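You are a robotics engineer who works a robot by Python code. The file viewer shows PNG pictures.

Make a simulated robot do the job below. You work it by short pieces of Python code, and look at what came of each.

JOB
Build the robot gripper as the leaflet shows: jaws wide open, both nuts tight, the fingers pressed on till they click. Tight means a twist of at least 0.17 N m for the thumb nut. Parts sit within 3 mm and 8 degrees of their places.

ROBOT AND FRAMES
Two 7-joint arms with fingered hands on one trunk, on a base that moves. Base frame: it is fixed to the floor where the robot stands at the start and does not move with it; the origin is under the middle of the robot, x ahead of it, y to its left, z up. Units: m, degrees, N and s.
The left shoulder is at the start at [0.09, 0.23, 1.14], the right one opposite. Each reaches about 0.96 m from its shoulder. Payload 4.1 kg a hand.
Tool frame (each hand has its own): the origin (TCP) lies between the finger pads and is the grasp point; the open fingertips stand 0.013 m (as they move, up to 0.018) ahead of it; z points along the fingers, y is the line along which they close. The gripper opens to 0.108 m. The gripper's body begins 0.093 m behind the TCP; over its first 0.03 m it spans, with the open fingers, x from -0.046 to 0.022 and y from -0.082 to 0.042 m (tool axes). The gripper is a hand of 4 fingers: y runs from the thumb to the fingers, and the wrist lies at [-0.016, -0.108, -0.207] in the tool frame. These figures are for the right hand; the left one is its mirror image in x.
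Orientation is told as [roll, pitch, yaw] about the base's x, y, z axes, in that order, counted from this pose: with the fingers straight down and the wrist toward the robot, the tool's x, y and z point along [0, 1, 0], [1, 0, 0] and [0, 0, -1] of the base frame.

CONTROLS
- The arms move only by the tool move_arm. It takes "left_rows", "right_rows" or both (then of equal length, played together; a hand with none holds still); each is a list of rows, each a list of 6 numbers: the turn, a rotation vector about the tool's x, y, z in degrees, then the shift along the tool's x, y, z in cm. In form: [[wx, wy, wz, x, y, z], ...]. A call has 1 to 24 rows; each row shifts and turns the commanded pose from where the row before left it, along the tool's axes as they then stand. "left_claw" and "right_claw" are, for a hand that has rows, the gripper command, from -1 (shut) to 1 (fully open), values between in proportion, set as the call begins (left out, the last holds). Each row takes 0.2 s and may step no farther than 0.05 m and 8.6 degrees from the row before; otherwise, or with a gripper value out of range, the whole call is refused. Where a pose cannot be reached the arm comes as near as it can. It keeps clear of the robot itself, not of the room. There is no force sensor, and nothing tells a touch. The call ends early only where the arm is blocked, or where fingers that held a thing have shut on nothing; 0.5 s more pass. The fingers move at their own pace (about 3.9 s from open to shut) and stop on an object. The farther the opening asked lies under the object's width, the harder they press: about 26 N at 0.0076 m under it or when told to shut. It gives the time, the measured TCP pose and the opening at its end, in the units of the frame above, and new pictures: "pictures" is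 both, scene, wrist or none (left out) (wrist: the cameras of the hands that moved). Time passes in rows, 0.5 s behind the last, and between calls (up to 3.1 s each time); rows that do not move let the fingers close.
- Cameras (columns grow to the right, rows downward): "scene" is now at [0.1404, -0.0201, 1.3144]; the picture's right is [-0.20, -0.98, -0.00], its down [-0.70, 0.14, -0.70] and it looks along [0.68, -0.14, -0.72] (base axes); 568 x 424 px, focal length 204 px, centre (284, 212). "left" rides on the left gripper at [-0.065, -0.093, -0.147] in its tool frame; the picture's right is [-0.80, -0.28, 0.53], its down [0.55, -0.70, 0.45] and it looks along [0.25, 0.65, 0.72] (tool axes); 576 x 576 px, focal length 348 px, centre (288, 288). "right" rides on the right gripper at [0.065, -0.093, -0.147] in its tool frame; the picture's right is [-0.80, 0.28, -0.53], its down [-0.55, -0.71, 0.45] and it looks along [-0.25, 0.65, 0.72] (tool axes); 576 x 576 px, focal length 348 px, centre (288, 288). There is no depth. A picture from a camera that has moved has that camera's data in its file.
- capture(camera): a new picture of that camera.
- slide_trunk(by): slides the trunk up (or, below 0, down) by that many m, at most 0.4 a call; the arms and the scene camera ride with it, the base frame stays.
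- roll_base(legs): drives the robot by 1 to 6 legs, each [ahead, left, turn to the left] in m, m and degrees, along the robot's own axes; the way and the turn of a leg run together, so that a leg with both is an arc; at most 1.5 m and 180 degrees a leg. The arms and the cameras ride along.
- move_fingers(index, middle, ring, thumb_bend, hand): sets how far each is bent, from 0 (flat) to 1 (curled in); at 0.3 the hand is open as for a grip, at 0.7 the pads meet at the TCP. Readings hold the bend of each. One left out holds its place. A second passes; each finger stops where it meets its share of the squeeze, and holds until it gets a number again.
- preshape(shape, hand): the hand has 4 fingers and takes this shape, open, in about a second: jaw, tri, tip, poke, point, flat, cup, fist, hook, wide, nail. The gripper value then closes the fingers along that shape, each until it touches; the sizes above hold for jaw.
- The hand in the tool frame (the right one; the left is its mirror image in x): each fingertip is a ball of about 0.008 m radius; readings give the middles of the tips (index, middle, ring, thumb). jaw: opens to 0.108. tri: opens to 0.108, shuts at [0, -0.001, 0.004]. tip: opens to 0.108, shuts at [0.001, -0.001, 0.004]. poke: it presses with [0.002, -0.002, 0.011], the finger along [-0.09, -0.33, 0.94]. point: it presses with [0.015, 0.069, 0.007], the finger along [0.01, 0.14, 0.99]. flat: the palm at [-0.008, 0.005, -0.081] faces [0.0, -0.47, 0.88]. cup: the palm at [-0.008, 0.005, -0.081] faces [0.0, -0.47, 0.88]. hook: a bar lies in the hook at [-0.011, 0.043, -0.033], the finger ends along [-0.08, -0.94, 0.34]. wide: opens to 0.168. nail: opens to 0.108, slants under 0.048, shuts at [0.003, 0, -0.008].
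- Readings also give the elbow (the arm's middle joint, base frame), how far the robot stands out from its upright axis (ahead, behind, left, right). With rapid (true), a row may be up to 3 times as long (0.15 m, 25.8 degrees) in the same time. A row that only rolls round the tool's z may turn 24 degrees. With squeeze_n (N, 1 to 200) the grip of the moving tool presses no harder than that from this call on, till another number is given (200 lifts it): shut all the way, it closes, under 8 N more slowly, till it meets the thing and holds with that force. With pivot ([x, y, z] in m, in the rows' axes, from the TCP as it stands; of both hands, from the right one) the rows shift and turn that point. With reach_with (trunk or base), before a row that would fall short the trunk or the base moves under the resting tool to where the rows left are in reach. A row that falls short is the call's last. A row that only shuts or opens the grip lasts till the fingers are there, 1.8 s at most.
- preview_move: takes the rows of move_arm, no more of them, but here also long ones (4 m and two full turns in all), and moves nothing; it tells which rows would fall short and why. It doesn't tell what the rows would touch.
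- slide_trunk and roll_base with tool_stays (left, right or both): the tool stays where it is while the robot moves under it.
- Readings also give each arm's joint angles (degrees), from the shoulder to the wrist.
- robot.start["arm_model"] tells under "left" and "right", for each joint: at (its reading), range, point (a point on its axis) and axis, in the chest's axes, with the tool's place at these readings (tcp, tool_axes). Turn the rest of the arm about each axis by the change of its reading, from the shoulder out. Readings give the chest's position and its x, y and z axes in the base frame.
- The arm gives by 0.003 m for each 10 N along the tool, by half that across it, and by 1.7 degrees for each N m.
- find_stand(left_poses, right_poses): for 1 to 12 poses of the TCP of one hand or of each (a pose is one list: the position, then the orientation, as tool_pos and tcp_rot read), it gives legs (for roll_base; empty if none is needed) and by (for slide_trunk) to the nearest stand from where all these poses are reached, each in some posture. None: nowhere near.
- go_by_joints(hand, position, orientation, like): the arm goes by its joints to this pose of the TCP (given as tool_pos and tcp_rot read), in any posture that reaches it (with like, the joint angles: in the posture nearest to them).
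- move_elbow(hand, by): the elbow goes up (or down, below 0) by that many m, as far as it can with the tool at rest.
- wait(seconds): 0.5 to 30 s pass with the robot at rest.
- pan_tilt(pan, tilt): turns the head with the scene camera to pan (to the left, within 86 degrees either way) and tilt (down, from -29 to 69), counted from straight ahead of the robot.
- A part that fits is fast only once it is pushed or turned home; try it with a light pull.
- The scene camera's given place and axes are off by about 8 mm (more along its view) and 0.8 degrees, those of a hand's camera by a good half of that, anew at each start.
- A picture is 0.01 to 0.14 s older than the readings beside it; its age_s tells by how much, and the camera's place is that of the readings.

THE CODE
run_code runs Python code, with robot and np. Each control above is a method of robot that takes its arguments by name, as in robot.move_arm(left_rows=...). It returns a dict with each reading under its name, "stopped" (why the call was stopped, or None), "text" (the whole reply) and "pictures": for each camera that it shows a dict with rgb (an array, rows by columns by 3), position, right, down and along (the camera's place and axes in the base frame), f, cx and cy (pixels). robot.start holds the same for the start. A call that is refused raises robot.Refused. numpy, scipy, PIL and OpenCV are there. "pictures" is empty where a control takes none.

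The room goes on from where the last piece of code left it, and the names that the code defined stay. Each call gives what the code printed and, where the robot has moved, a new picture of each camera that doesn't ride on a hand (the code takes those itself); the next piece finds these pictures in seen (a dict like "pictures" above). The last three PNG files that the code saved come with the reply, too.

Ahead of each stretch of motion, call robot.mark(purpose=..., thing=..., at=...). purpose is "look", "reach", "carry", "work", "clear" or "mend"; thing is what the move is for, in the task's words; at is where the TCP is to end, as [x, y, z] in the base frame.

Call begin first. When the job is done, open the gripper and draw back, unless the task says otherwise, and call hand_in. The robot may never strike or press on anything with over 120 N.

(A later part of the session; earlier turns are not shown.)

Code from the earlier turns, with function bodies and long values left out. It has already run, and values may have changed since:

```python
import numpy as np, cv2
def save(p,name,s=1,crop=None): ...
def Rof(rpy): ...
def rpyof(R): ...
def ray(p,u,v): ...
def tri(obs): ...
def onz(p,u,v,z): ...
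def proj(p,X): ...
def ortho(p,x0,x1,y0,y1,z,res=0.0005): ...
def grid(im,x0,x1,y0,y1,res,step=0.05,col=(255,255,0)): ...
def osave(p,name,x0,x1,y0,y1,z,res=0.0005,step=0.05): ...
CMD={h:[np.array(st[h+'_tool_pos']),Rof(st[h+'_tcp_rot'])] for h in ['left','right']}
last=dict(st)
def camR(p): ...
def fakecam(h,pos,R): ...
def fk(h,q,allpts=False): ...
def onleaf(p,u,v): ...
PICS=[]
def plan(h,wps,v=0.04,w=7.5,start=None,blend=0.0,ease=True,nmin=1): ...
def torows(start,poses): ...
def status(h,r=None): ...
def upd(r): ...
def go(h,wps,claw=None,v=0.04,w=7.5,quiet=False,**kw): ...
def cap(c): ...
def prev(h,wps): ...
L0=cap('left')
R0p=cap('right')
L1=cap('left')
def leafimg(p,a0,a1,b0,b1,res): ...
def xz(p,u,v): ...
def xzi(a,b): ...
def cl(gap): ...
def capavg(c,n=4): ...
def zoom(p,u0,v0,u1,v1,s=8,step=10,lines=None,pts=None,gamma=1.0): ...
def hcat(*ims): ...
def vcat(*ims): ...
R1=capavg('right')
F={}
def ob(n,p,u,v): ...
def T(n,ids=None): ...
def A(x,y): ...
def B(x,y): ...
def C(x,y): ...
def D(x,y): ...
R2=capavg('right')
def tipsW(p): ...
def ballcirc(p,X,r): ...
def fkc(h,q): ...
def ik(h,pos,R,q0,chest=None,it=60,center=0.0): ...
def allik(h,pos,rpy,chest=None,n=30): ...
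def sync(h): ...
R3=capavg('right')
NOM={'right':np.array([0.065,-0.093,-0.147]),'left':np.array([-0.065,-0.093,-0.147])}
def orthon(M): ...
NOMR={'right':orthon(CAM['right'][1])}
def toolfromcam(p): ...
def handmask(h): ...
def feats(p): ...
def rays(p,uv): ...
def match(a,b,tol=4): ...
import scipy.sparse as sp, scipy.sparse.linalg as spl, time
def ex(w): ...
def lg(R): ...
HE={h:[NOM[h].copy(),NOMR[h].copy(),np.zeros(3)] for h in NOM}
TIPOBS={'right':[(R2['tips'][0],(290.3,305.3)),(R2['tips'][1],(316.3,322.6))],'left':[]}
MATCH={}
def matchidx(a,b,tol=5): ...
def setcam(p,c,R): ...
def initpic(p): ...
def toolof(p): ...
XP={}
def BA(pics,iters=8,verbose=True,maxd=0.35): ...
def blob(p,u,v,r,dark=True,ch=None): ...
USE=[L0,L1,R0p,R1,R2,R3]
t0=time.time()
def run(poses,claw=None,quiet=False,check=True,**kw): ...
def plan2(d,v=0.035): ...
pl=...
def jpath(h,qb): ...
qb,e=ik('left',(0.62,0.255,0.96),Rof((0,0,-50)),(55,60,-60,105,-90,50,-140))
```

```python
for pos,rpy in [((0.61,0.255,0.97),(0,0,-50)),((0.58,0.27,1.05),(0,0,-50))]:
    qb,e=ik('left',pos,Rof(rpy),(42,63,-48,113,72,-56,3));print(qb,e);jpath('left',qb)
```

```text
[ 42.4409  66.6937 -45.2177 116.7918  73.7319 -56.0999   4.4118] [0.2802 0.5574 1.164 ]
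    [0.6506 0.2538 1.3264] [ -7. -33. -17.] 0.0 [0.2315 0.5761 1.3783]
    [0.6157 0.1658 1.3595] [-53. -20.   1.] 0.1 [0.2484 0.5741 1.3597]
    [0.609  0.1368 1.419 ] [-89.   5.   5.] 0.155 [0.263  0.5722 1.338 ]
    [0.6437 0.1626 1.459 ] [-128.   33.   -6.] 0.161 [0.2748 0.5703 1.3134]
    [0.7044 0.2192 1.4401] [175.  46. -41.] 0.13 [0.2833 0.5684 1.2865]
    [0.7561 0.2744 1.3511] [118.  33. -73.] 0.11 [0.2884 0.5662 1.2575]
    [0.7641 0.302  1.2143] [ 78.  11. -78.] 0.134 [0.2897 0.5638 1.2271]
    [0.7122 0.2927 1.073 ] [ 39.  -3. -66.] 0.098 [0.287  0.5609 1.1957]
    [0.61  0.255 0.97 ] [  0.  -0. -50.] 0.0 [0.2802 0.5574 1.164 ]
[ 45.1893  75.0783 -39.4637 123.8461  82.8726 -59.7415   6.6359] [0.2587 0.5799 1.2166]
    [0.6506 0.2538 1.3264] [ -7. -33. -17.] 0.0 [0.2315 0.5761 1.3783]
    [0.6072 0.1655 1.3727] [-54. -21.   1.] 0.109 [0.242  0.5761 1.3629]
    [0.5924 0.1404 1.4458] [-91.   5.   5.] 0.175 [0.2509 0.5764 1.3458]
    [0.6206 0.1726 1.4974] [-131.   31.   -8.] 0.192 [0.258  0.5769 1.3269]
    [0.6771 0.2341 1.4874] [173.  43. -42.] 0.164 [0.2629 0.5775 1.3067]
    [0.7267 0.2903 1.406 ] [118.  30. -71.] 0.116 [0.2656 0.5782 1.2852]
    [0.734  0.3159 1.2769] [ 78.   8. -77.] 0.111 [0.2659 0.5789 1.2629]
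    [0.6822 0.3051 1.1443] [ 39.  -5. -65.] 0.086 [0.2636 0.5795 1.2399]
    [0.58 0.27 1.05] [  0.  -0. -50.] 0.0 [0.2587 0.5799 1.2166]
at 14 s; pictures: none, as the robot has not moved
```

```python
def prevp(h,wps,v=0.045):
    ps=plan(h,wps,v,8.5,ease=False)
    if len(ps)>24: ps=[ps[int(i)] for i in np.linspace(0,len(ps)-1,24)]
    print(len(ps),robot.preview_move(**{h+'_rows':torows(CMD[h],ps)})['text'].split('\n')[0])
Hc=np.array([0.617,0.042,0.9])
for pos,rpy in [((0.60,0.23,0.95),(-30,0,-10)),((0.60,0.23,0.95),(-30,0,-25)),((0.58,0.22,0.95),(-20,-10,-20)),((0.58,0.22,0.95),(-15,0,-15))]:
    c=fakecam('left',pos,Rof(rpy));print(pos,rpy,c['position'],np.linalg.norm(c['position']-Hc),proj(c,[Hc+[0,0.07,0],Hc,Hc+[0,-0.07,0],Hc+[-0.05,0,0.04]]).round().ravel())
    prevp('left',[(pos,rpy)])
    for yw in [-20,0]:
        prevp('left',[(pos,rpy),((0.68,0.245,0.87),(0,0,yw)),((0.66,0.2,0.95),(0,0,yw)),((0.617,0.042,0.95),(0,0,yw)),((0.617,0.042,0.92),(0,0,yw))])
```

```text
(0.6, 0.23, 0.95) (-30, 0, -10) [0.511  0.2619 1.1095] 0.3216176170096436 [422. 307. 492. 274. 553. 244. 580. 280.]
9 every row is in reach
19 every row is in reach
19 every row is in reach
(0.6, 0.23, 0.95) (-30, 0, -25) [0.5223 0.2838 1.1095] 0.3336243816392816 [388. 286. 438. 244. 480. 209. 515. 234.]
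9 left hand would fall short: row 8, 9 (row 8: joint 7 at its end (1 is at the shoulder); short by 0.035 m and 4.0 degrees; another posture of the arm reaches the last pose; with reach_with the robot looks for a place from which the rows are in reach)
19 left hand would fall short: row 7, 8, 9 (row 7: joint 7 at its end (1 is at the shoulder); short by 0.005 m and 1.0 degrees; another posture of the arm reaches the last pose; with reach_with the robot looks for a place from which the rows are in reach)
20 left hand would fall short: row 7, 8 (row 7: joint 7 at its end (1 is at the shoulder); short by 0.005 m and 1.0 degrees; another posture of the arm reaches the last pose; with reach_with the robot looks for a place from which the rows are in reach)
(0.58, 0.22, 0.95) (-20, -10, -20) [0.4636 0.2496 1.0912] 0.3212055461687788 [389. 285. 449. 240. 502. 200. 517. 215.]
9 every row is in reach
18 every row is in reach
19 every row is in reach
(0.58, 0.22, 0.95) (-15, 0, -15) [0.4833 0.2191 1.1081] 0.30423369747720347 [400. 262. 471. 209. 537. 159. 550. 194.]
9 every row is in reach
18 every row is in reach
18 every row is in reach
at 14 s; pictures: scene
```

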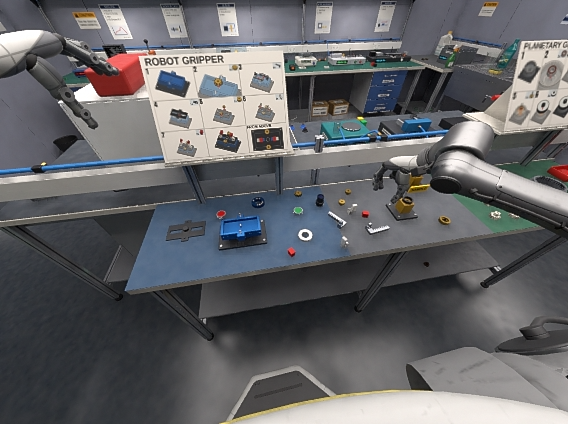

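```python
pl=plan2({'right':[((0.72,-0.245,0.955),(0,0,12)),((0.775,-0.218,0.897),(0,0,13),0.025)],'left':[((0.575,0.22,0.92),(-20,-10,-19))]})
robot.mark(purpose='reach',thing='pinion',at=[0.793,-0.214,0.866])
r=run(pl)
R4=capavg('right');L2=capavg('left');save(R4,'a',2.2);save(L2,'b',2.2)
```

```text
right t 17.9 pos [0.7753, -0.2179, 0.8979] rot [-0.1, 0.0, 13.1] err mm [0.3 0.1 0.9] cmdrot [ 0.  0. 13.] gap 0.0476 q [46.8, 37.8, -44.1, 84.8, 38.8, -63.9, 33.3] stop None
left t 17.9 pos [0.5749, 0.2207, 0.92] rot [-20.2, -10.0, -18.8] err mm [-0.1  0.7  0. ] cmdrot [-20. -10. -19.] gap 0.1076 q [55.9, 76.7, -78.1, 106.3, -110.1, 15.0, -140.9] stop None
at 18 s; pictures: scene, a.png, b.png
```

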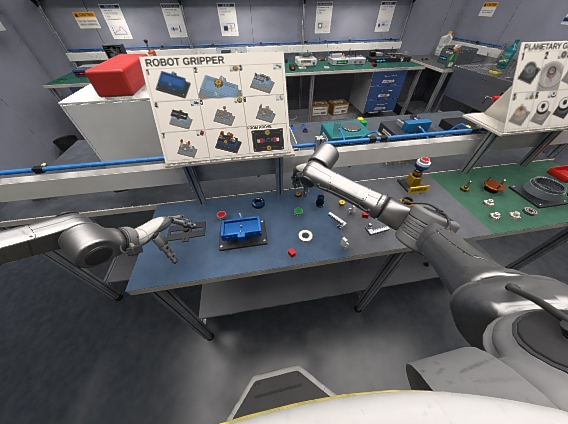

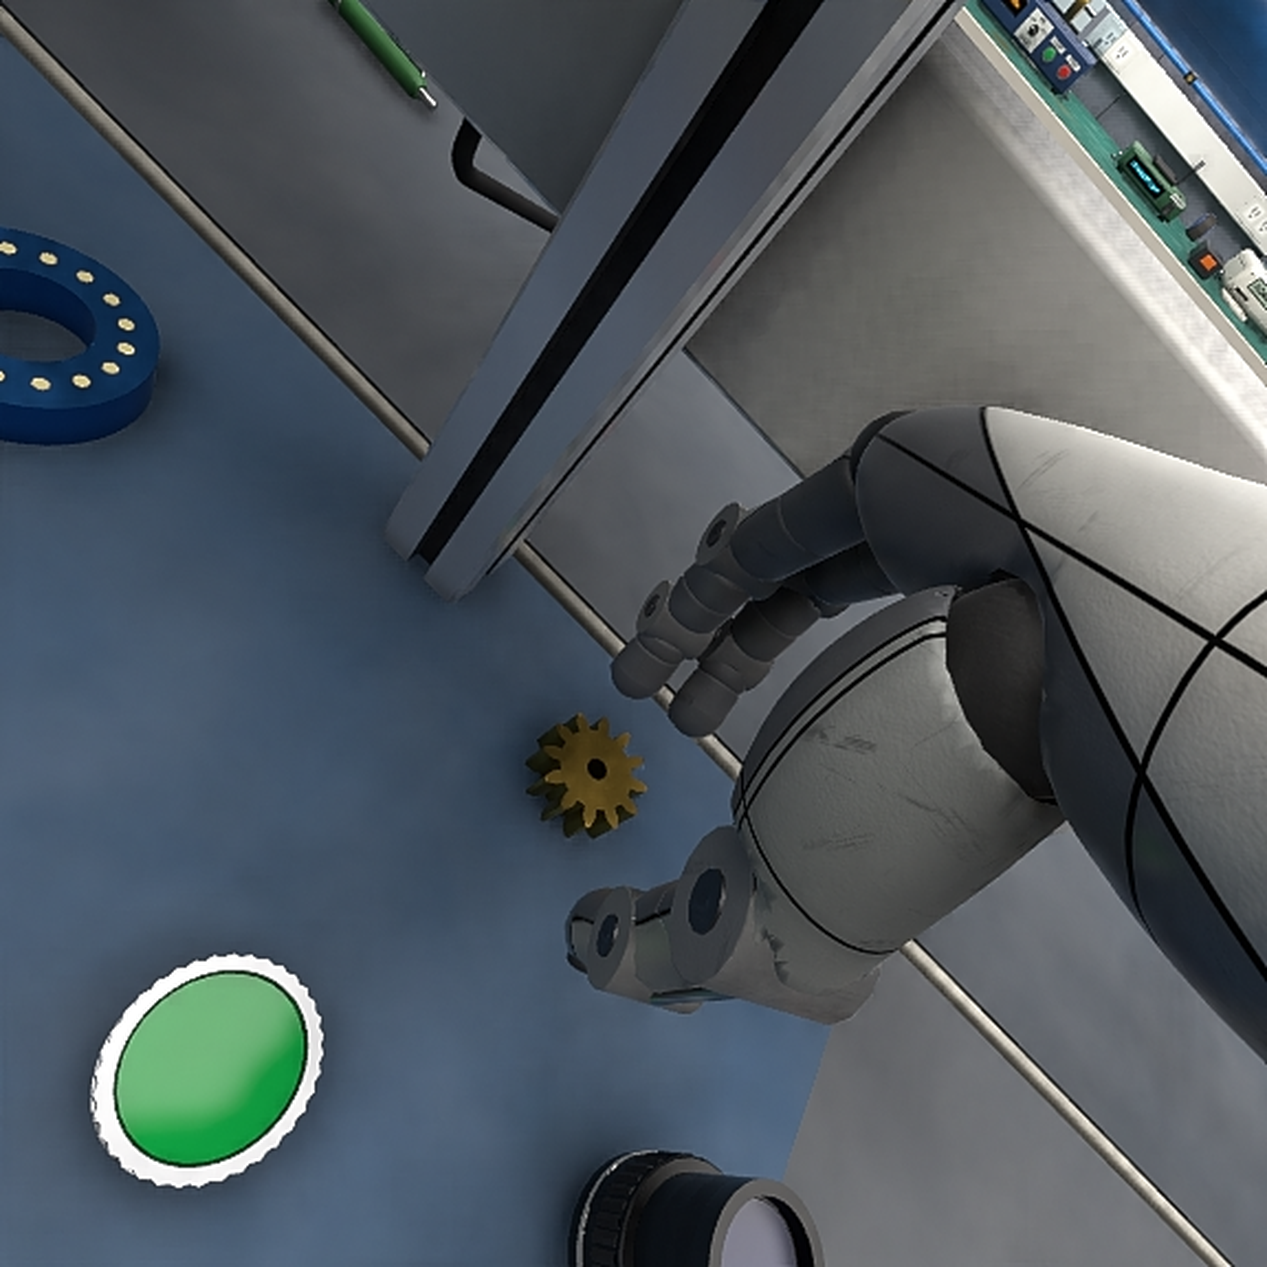

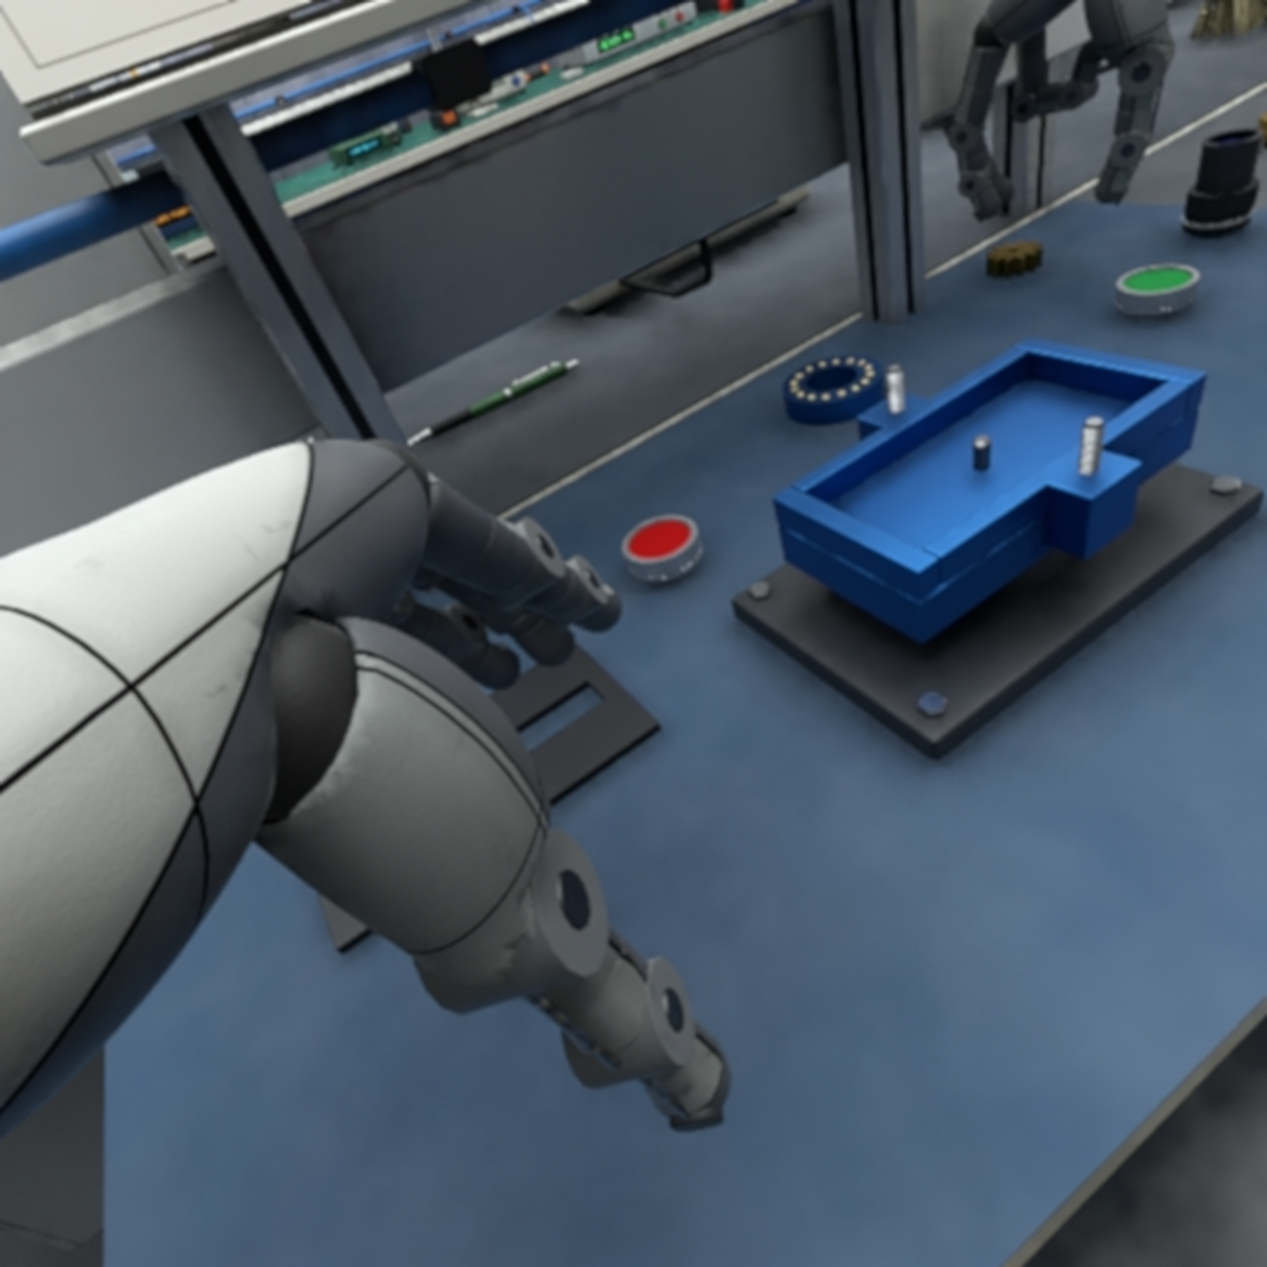

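```python
ob('gear',R4,*blob(R4,597/2.2,768/2.2,8));ob('green',R4,*blob(R4,211/2.2,1068/2.2,56,False,[-0.5,1,-0.5]))
del F['green'][R4['id']]
ob('green',L2,*blob(L2,1159/2.2,279/2.2,20,False,[-0.5,1,-0.5]));ob('redf',L2,*blob(L2,660/2.2,539/2.2,20,False,[1,-0.5,-0.5]))
USE+=[R4,L2];BA(USE)
print(XP['gear'],XP['green'],XP['redf'],XP['rB_cornerbot'])
save(zoom(L2,325,145,576,350,6),'a')
save(zoom(L0,265,350,435,490,8),'b')
t,R=toolof(R4)
save(hcat(zoom(L2,420,0,545,140,7,lines=[ballcirc(L2,X,0.008) for X in R4['tips']@R.T+t],gamma=0.7),grid(ortho(R4,0.768,0.818,-0.239,-0.189,XP['gear'][2],0.0001),0.768,0.818,-0.239,-0.189,0.0001,0.01)),'c')
```

```text
pts 153 obs 377 median e 0.13 bad named []
right dt [2.2 0.1 3.4] sd [0.9 1.3 1.4] drot [-0.03  0.35  0.04] off [-0.8 -0.2  1.4]
left dt [-2.6 -1.5 -1.5] sd [2.1 2.1 1.7] drot [0.12 0.19 0.26] off [ 0.7  0.8 -0.9]
7 right [ 0.6841 -0.2747  0.9701] [-0.02  0.04  9.54] -meas [ 0.1 -0.2 -0. ] -cmd [-83.9 -57.7  65.1]
8 right [ 0.5404 -0.4202  1.0404] [-0.09  0.14  7.96] -meas [ 0.2  0.8 -0.3] -cmd [ 0.4 -0.2  0.4]
9 right [ 0.7751 -0.2178  0.8972] [-0.27  0.14 13.1 ] -meas [-0.2  0.1 -0.7] -cmd [0.1 0.2 0.2]
10 left [0.5748 0.221  0.9199] [-20.16 -10.04 -18.81] -meas [-0.1  0.3 -0.1] -cmd [-0.2  1.  -0.1]
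[ 0.7943 -0.215   0.8615] [ 0.6874 -0.1876  0.8642] [0.7332 0.1178 0.8614] [ 0.5214 -0.4191  0.8515]
at 18 s; pictures: a.png, b.png, c.png
```

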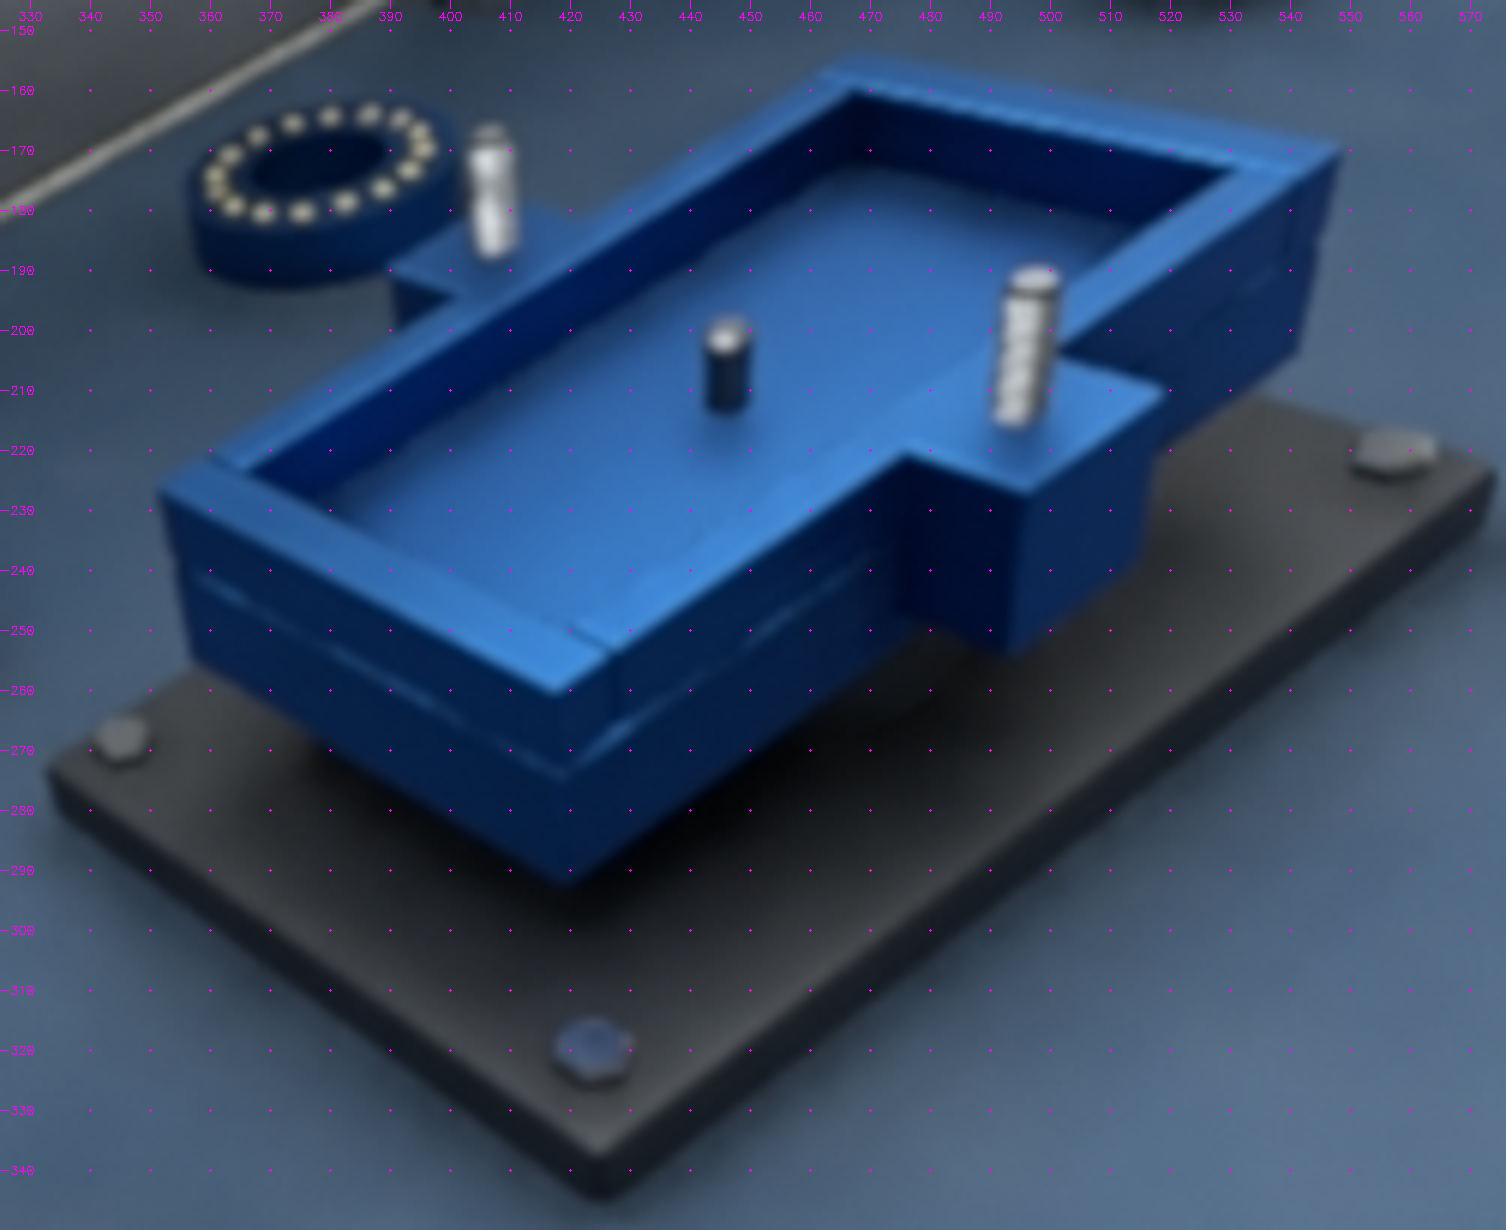

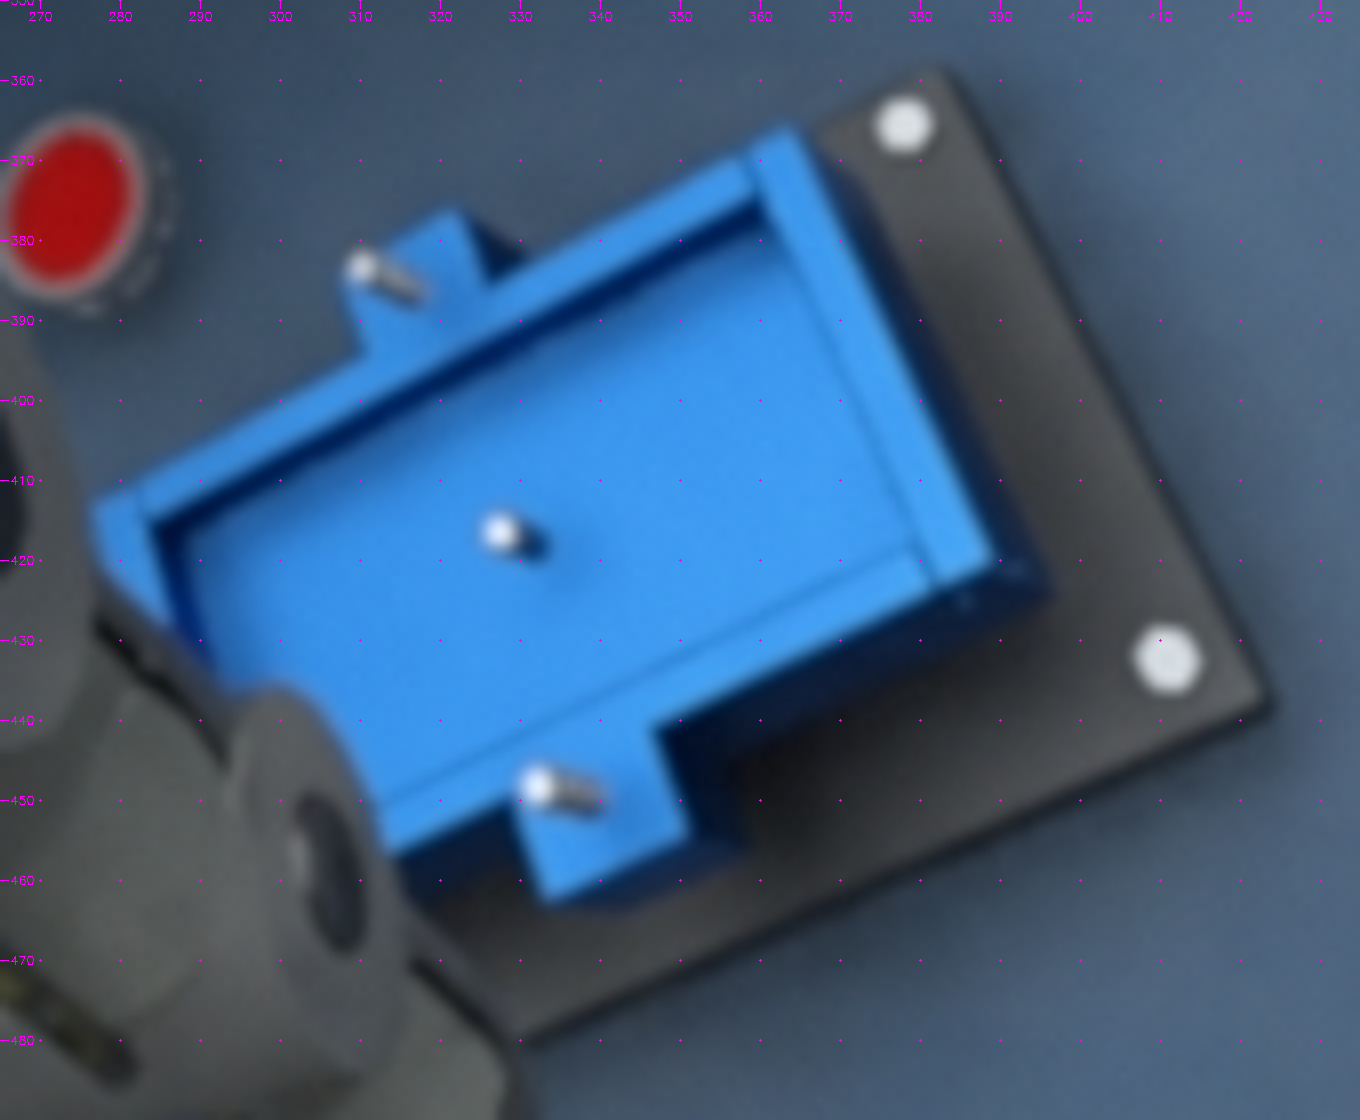

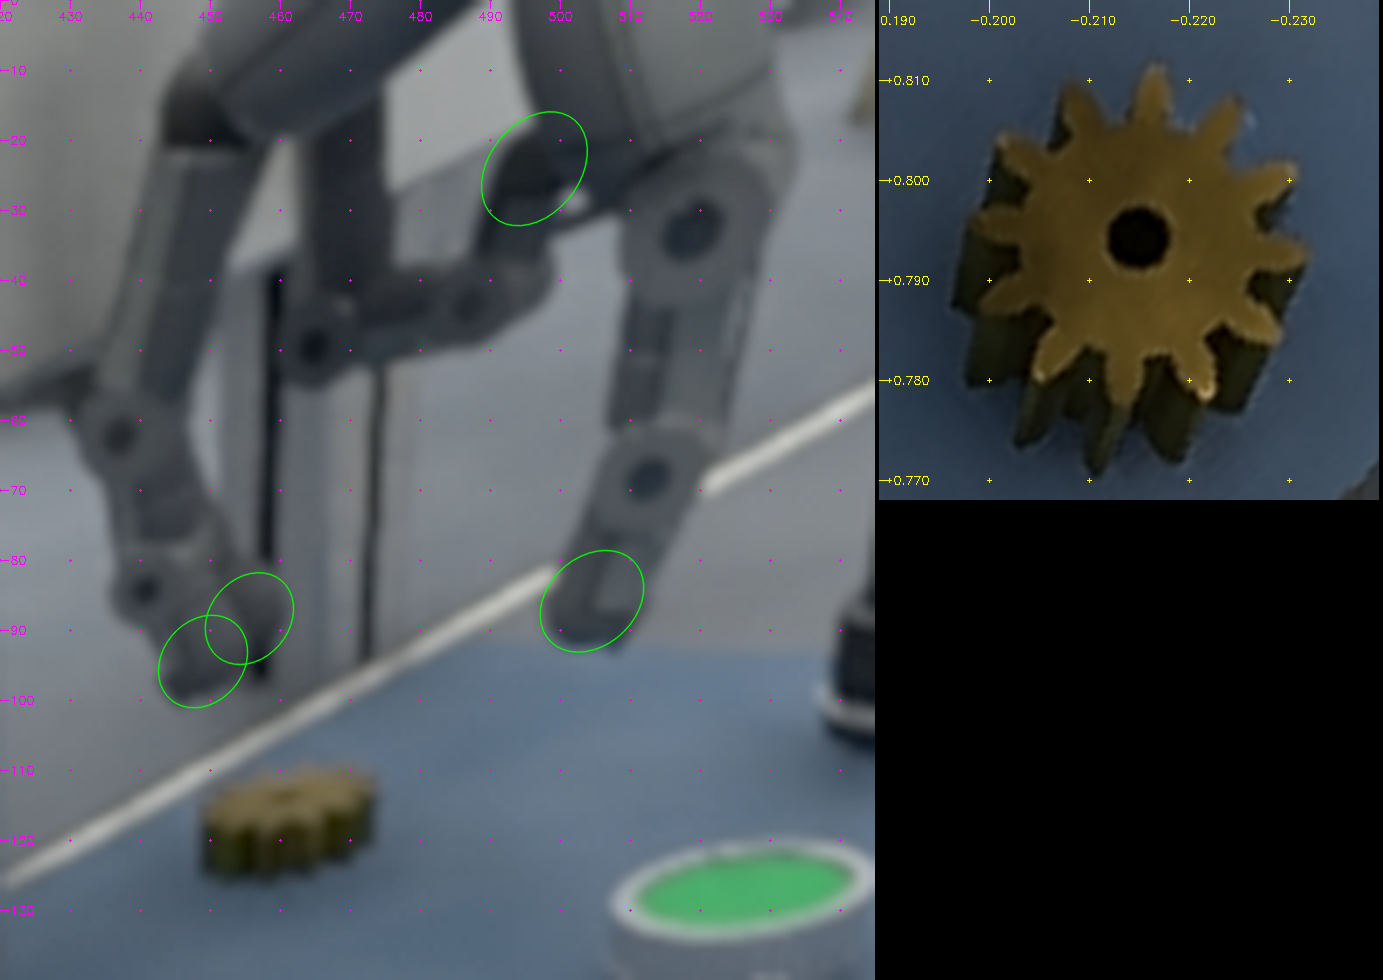

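```python
def A(x,y): return 325+x/6,145+y/6
def B(x,y): return 265+x/8,350+y/8
for n,a,b in [('h_oNR',A(1344,145),B(995,562)),('h_iFR',A(853,89),B(761,201)),('h_iFL',A(240,471),B(148,521)),('h_lugNR',A(1165,392),B(693,840)),('h_lugNL',A(1026,491),B(548,906)),('h_lugNRi',A(1054,352),B(653,733)),
  ('studN',A(1036,277),B(538,786)),('boltNR',A(1394,449),B(1167,659)),('h_oFL',A(157,487),B(90,508))]:
    ob(n,L2,*a);ob(n,L0,*b)
ob('gear',L2,420+287/7,797/7)
for n,a in [('h_oNL',A(555,694)),('h_iNR',A(1240,170)),('boltNL',A(593,1046)),('boltFL',A(122,736)),('h_lugFL',A(389,269))]: ob(n,L2,*a)
for n,b in [('boltFR',B(904,125)),('h_oFR',B(792,123)),('h_lugFR',B(455,206))]: ob(n,L0,*b)
BA(USE)
for n in XP:
    if n[0] in 'hsbg': print(n,XP[n])
zt=np.mean([XP[n][2] for n in XP if n.startswith('h_')]);print(zt)
for n in ['h_oNL','h_iNR','h_lugFL','h_oFR','h_lugFR']:
    i,uv=list(F[n].items())[0];print(n,onz(PICS[i],*uv,zt))
def orthoF(p,c,ang,a0,a1,b0,b1,z,res=0.0001,step=0.01,Rf=None):
    """frame at c, a-axis at azimuth ang (image right), b = a rotated +90 (image up)"""
    ea=np.array([np.cos(np.radians(ang)),np.sin(np.radians(ang)),0]);eb=np.cross([0,0,1],ea)
    Aa,Bb=np.meshgrid(np.arange(a0,a1,res),np.arange(b1,b0,-res))
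    W=np.array([c[0],c[1],z])+Aa[...,None]*ea+Bb[...,None]*eb
    uv=proj(p,W).astype(np.float32);im=cv2.remap(p['rgb'],uv[...,0]-0.5,uv[...,1]-0.5,cv2.INTER_CUBIC)
    col=(255,0,255)
    if step:
      for a in np.arange(np.ceil(a0/step-1e-6)*step,a1,step):
        cc=int(round((a-a0)/res));cv2.putText(im,'%d'%round(a*1000),(cc-8,14),0,0.4,col,1)
        for b in np.arange(np.ceil(b0/step-1e-6)*step,b1,step): cv2.drawMarker(im,(cc,int(round((b1-b)/res))),col,cv2.MARKER_CROSS,5,1)
      for b in np.arange(np.ceil(b0/step-1e-6)*step,b1,step): cv2.putText(im,'%d'%round(b*1000),(2,int(round((b1-b)/res))+4),0,0.4,col,1)
    return im
def az(d): return np.degrees(np.arctan2(d[1],d[0]))
for k in 'AB': print([ (n,XP[n]) for n in XP if n.startswith('r'+k)],az(XP['r%s_end'%k]-XP['r%s_corner'%k]))
save(vcat(*[orthoF(R1,XP['r%s_corner'%k],az(XP['r%s_end'%k]-XP['r%s_corner'%k]),-0.01,0.09,-0.008,0.045,XP['r%s_corner'%k][2],0.00007) for k in 'AB']),'a')
```

```text
pts 162 obs 396 median e 0.13 bad named []
right dt [2.1 0.2 3.5] sd [0.9 1.2 1.4] drot [-0.04  0.35  0.04] off [-0.8 -0.2  1.4]
left dt [-2.7 -1.3 -1.5] sd [2.  1.9 1.6] drot [0.12 0.18 0.31] off [ 0.7  0.8 -0.9]
7 right [ 0.6841 -0.2747  0.9701] [-0.02  0.04  9.54] -meas [ 0.1 -0.2 -0. ] -cmd [-83.9 -57.7  65.1]
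8 right [ 0.5404 -0.4202  1.0404] [-0.09  0.14  7.96] -meas [ 0.2  0.8 -0.3] -cmd [ 0.4 -0.2  0.4]
9 right [ 0.7751 -0.2178  0.8972] [-0.27  0.14 13.1 ] -meas [-0.2  0.1 -0.7] -cmd [0.1 0.2 0.2]
10 left [0.5748 0.221  0.9199] [-20.14 -10.05 -18.81] -meas [-0.1  0.3 -0.1] -cmd [-0.2  1.  -0.1]
gear [ 0.7944 -0.215   0.8613]
green [ 0.6875 -0.1876  0.8641]
h_oNR [ 0.581  -0.0267  0.9089]
h_iFR [ 0.6432 -0.0191  0.9086]
h_iFL [0.6484 0.0971 0.9074]
h_lugNR [0.5681 0.0296 0.908 ]
h_lugNL [0.5688 0.0533 0.9081]
h_lugNRi [0.582  0.0286 0.9087]
studN [0.578  0.041  0.9259]
boltNR [ 0.5702 -0.0336  0.8639]
h_oFL [0.6548 0.1062 0.9079]
0.9082151815633347
h_oNL [0.585  0.1094 0.9082]
h_iNR [ 0.5882 -0.0179  0.9082]
h_lugFL [0.6678 0.0496 0.9082]
h_oFR [ 0.6507 -0.0291  0.9082]
h_lugFR [0.6677 0.0266 0.9082]
[('rA_corner', array([ 0.5882, -0.354 ,  0.8608])), ('rA_end', array([ 0.6575, -0.3128,  0.8637])), ('rA_arm', array([ 0.5696, -0.3225,  0.861 ])), ('rA_armbot', array([ 0.5698, -0.3224,  0.851 ])), ('rA_peg', array([ 0.581 , -0.3264,  0.8842])), ('rA_in', array([ 0.5969, -0.3374,  0.863 ]))] 30.77746617656071
[('rB_corner', array([ 0.5212, -0.4192,  0.8625])), ('rB_cornerbot', array([ 0.5215, -0.4191,  0.8514])), ('rB_end', array([ 0.5294, -0.5006,  0.8617])), ('rB_peg', array([ 0.5489, -0.4244,  0.8844])), ('rB_in', array([ 0.5322, -0.435 ,  0.8616])), ('rB_blk', array([ 0.5419, -0.4185,  0.8701]))] -84.25022439217494
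at 18 s; pictures: a.png
```

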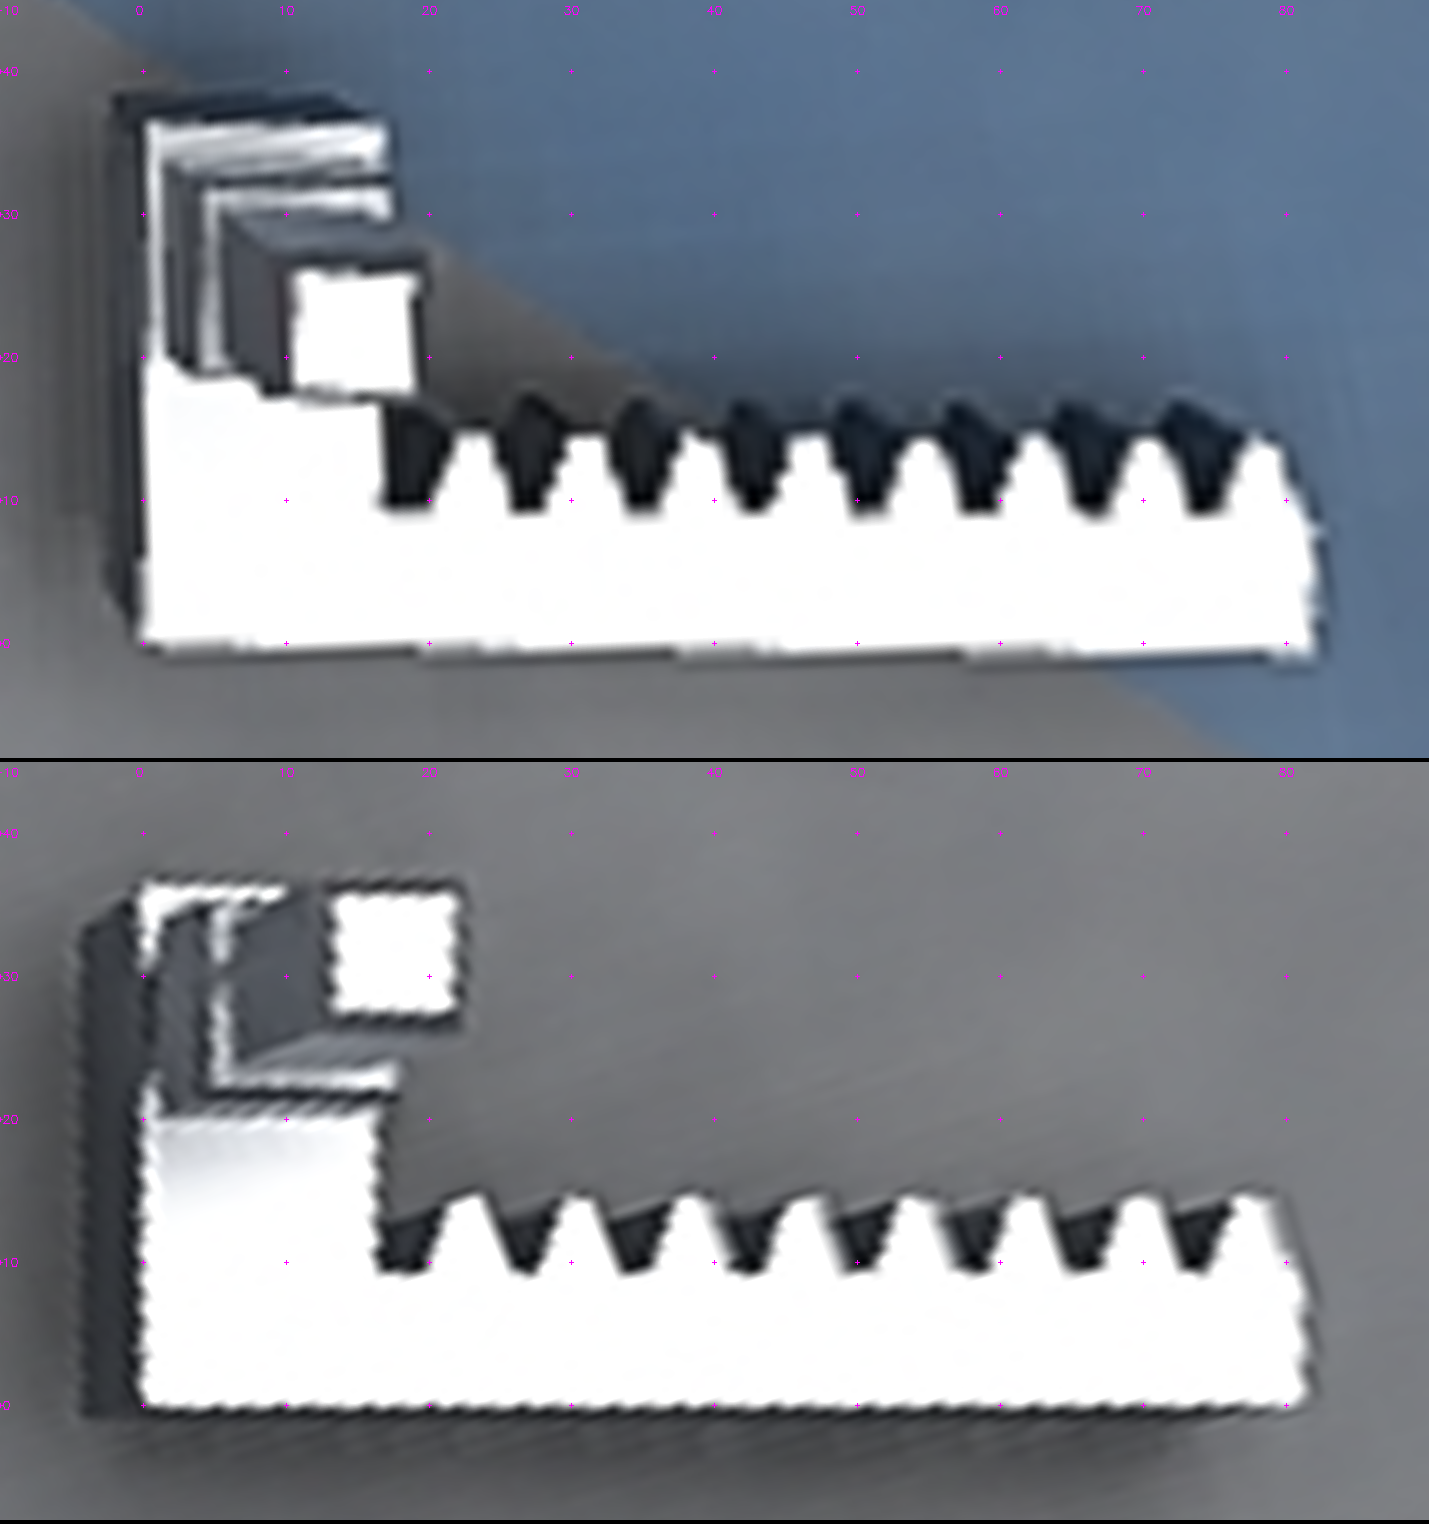

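```python
Rg=Rof((0,-2.5,9))
r=go('right',[((0.7935,-0.2145,0.880),Rg,0.015),((0.7942,-0.2144,0.8637),Rg,0.01)])
R5=capavg('right',2)
def grip(h,gap=None,sq=None,n=1,quiet=False):
    kw={} if sq is None else {'squeeze_n':sq}
    r=run({h:[tuple(CMD[h])]*n},{h:(-1 if gap is None else cl(gap))},check=False,quiet=quiet,**kw)
    if not quiet: print(r[h+'_fingertips'],r[h+'_bend'])
    return r
Lx=capavg('left',2)
save(hcat(zoom(R5,220,260,380,460,5,gamma=0.7),zoom(Lx,420,50,520,150,8,gamma=0.7)),'a')
print(proj(R5,XP['gear']));initpic(R5);print(proj(R5,XP['gear']))
```

```text
right t 19.3 pos [0.7931, -0.2139, 0.8646] rot [0.0, -2.6, 9.2] err mm [-1.1  0.5  0.9] cmdrot [ 0.  -2.5  9. ] gap 0.0502 q [45.7, 33.7, -44.6, 78.1, 32.2, -58.5, 36.8] stop None
[287.4893 362.9746]
[291.908  359.5318]
at 19 s; pictures: scene, a.png
```

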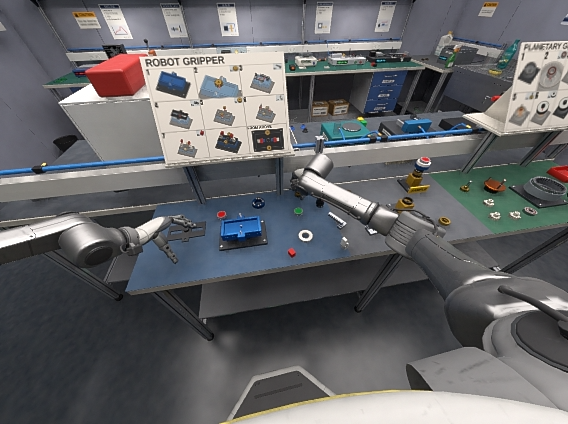

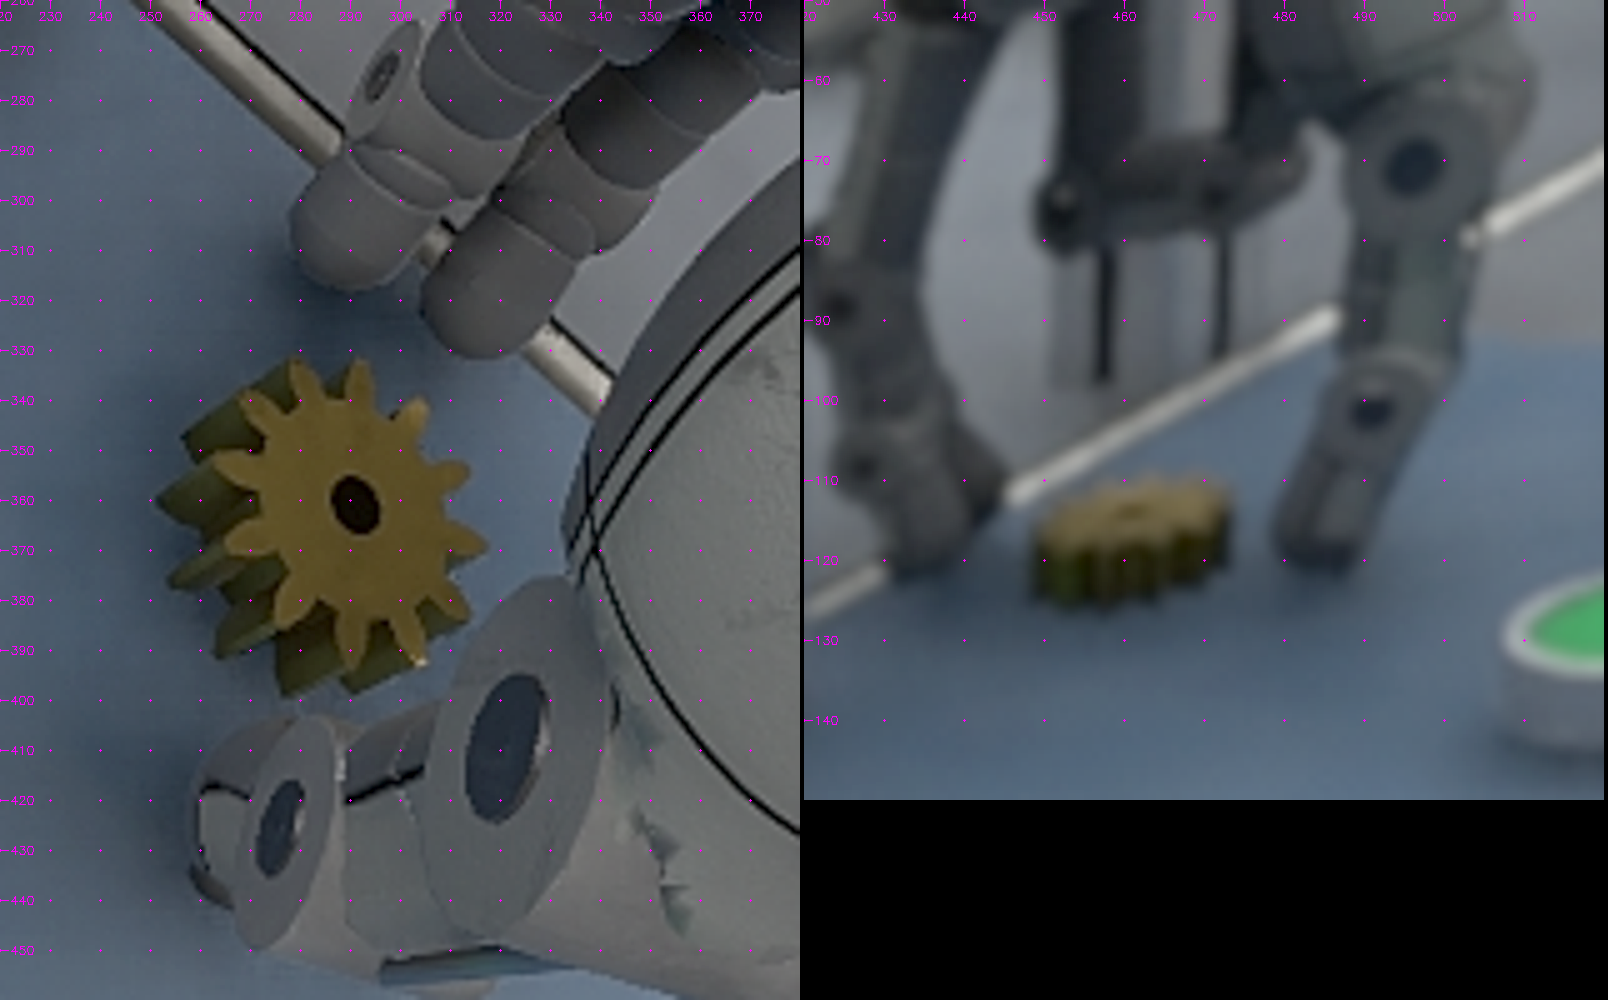

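```python
print(last['right_fingertips'])
ob('gear',R5,*blob(R5,291,361,9));USE.append(R5)
r=grip('right',sq=14)
R6=capavg('right',2);Lx=capavg('left',2)
save(hcat(zoom(R6,220,260,380,460,5,gamma=0.7),zoom(Lx,420,50,520,150,8,gamma=0.7)),'a')
```

```text
[[0.0095, 0.0322, 0.0055], [-0.009, 0.034, 0.0039], [-0.0267, -0.0082, -0.06], [-0.0024, -0.033, 0.0031]]
right t 21.2 pos [0.7927, -0.2141, 0.8642] rot [0.0, -2.6, 9.0] err mm [-1.5  0.3  0.5] cmdrot [ 0.  -2.5  9. ] gap 0.0245 q [45.6, 33.7, -44.6, 78.1, 32.3, -58.5, 36.8] stop None
[[0.0105, 0.0177, 0.0041], [-0.0099, 0.0178, 0.0039], [-0.027, -0.0088, -0.0648], [-0.0008, -0.0231, 0.0033]] [0.63, 0.62, 0.98, 0.59]
at 21 s; pictures: scene, a.png
```

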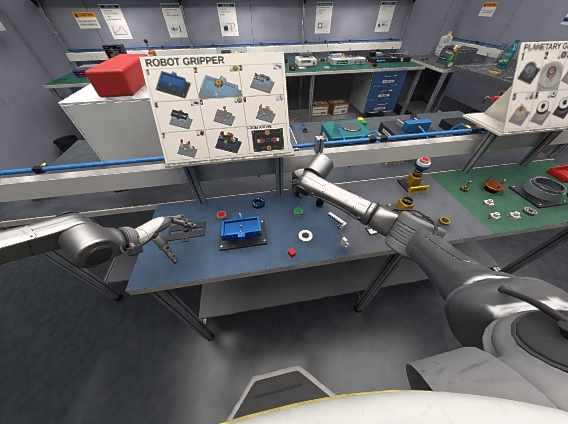

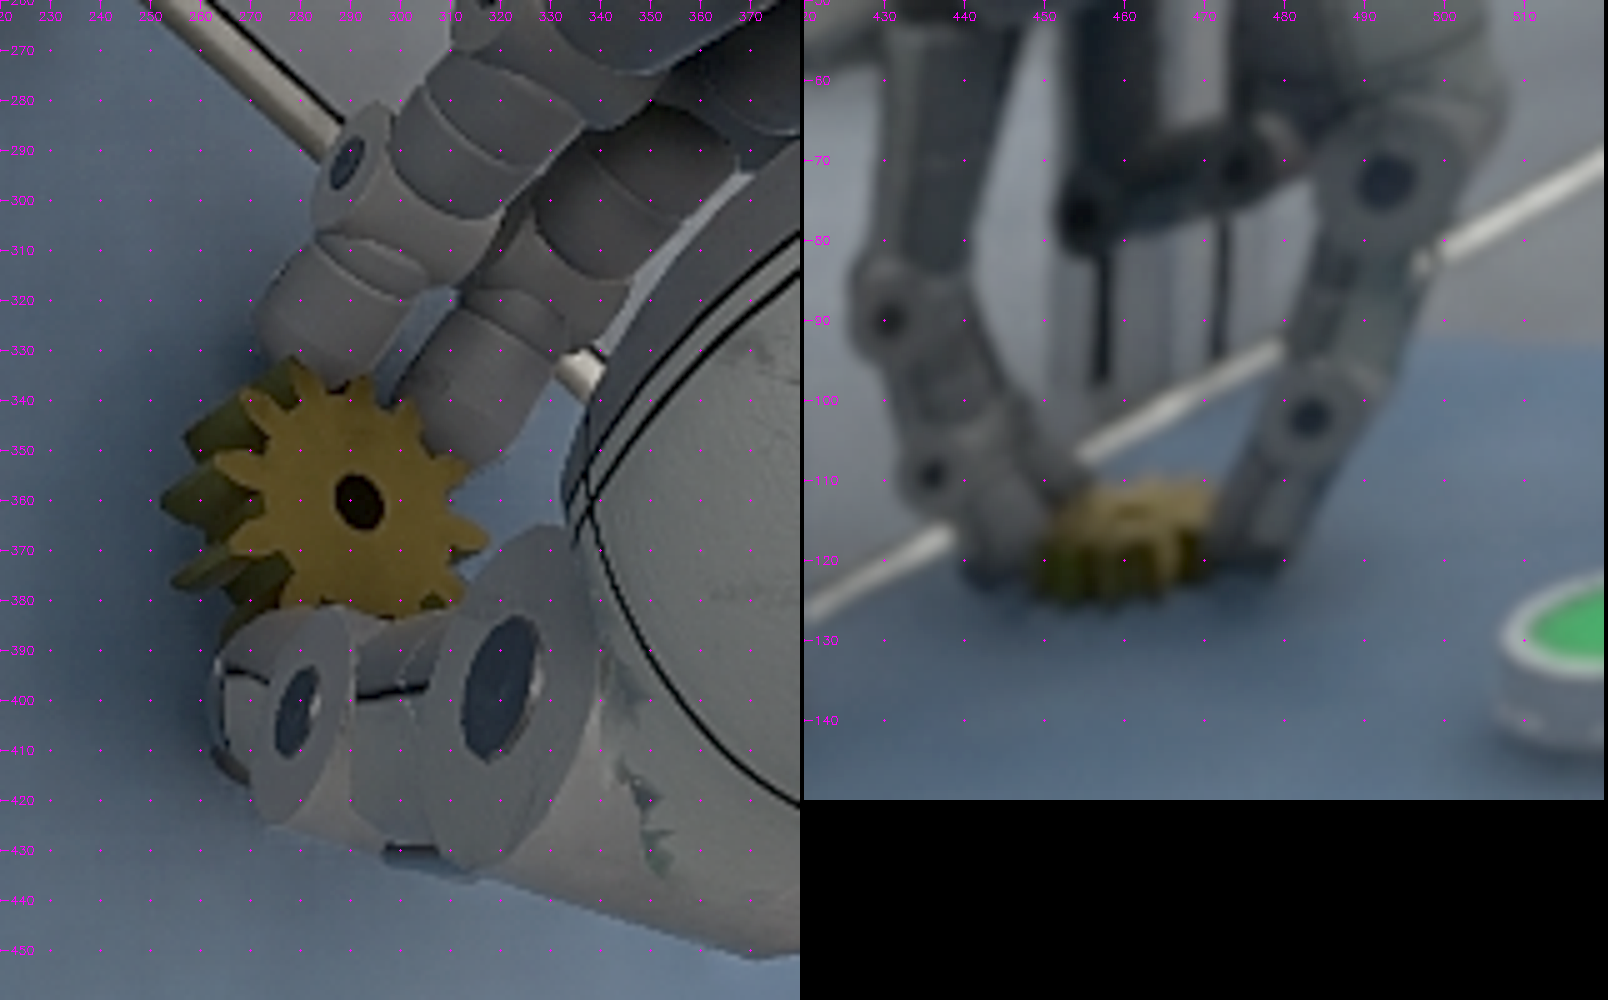

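```python
robot.mark(purpose='carry',thing='pinion',at=[0.618,0.041,0.911])
Rp=Rof((0,-2.5,73))
r=go('right',[((0.790,-0.2144,0.882),Rg,0.012),((0.69,-0.205,0.93),(0,-2.5,25)),((0.625,-0.06,0.958),(0,-2.5,57)),((0.618,0.03,0.95),Rp),((0.618,0.041,0.928),Rp,0.015)],v=0.035)
print(r['right_fingertips'])
R7=capavg('right');L3=capavg('left');save(R7,'a',2.4);save(zoom(L3,340,110,560,290,6,gamma=0.8),'b')
```

```text
right t 25.5 pos [0.6167, 0.0415, 0.9284] rot [0.1, -2.3, 73.0] err mm [-1.3  0.5  0.4] cmdrot [ 0.  -2.5 73. ] gap 0.0239 q [54.0, 30.3, -54.7, 102.8, 63.7, -62.7, -1.2] stop None
[[0.0119, 0.0165, 0.0033], [-0.0091, 0.0182, 0.0047], [-0.0262, -0.0038, -0.0706], [-0.0009, -0.0217, 0.0031]]
at 25 s; pictures: scene, a.png, b.png
```

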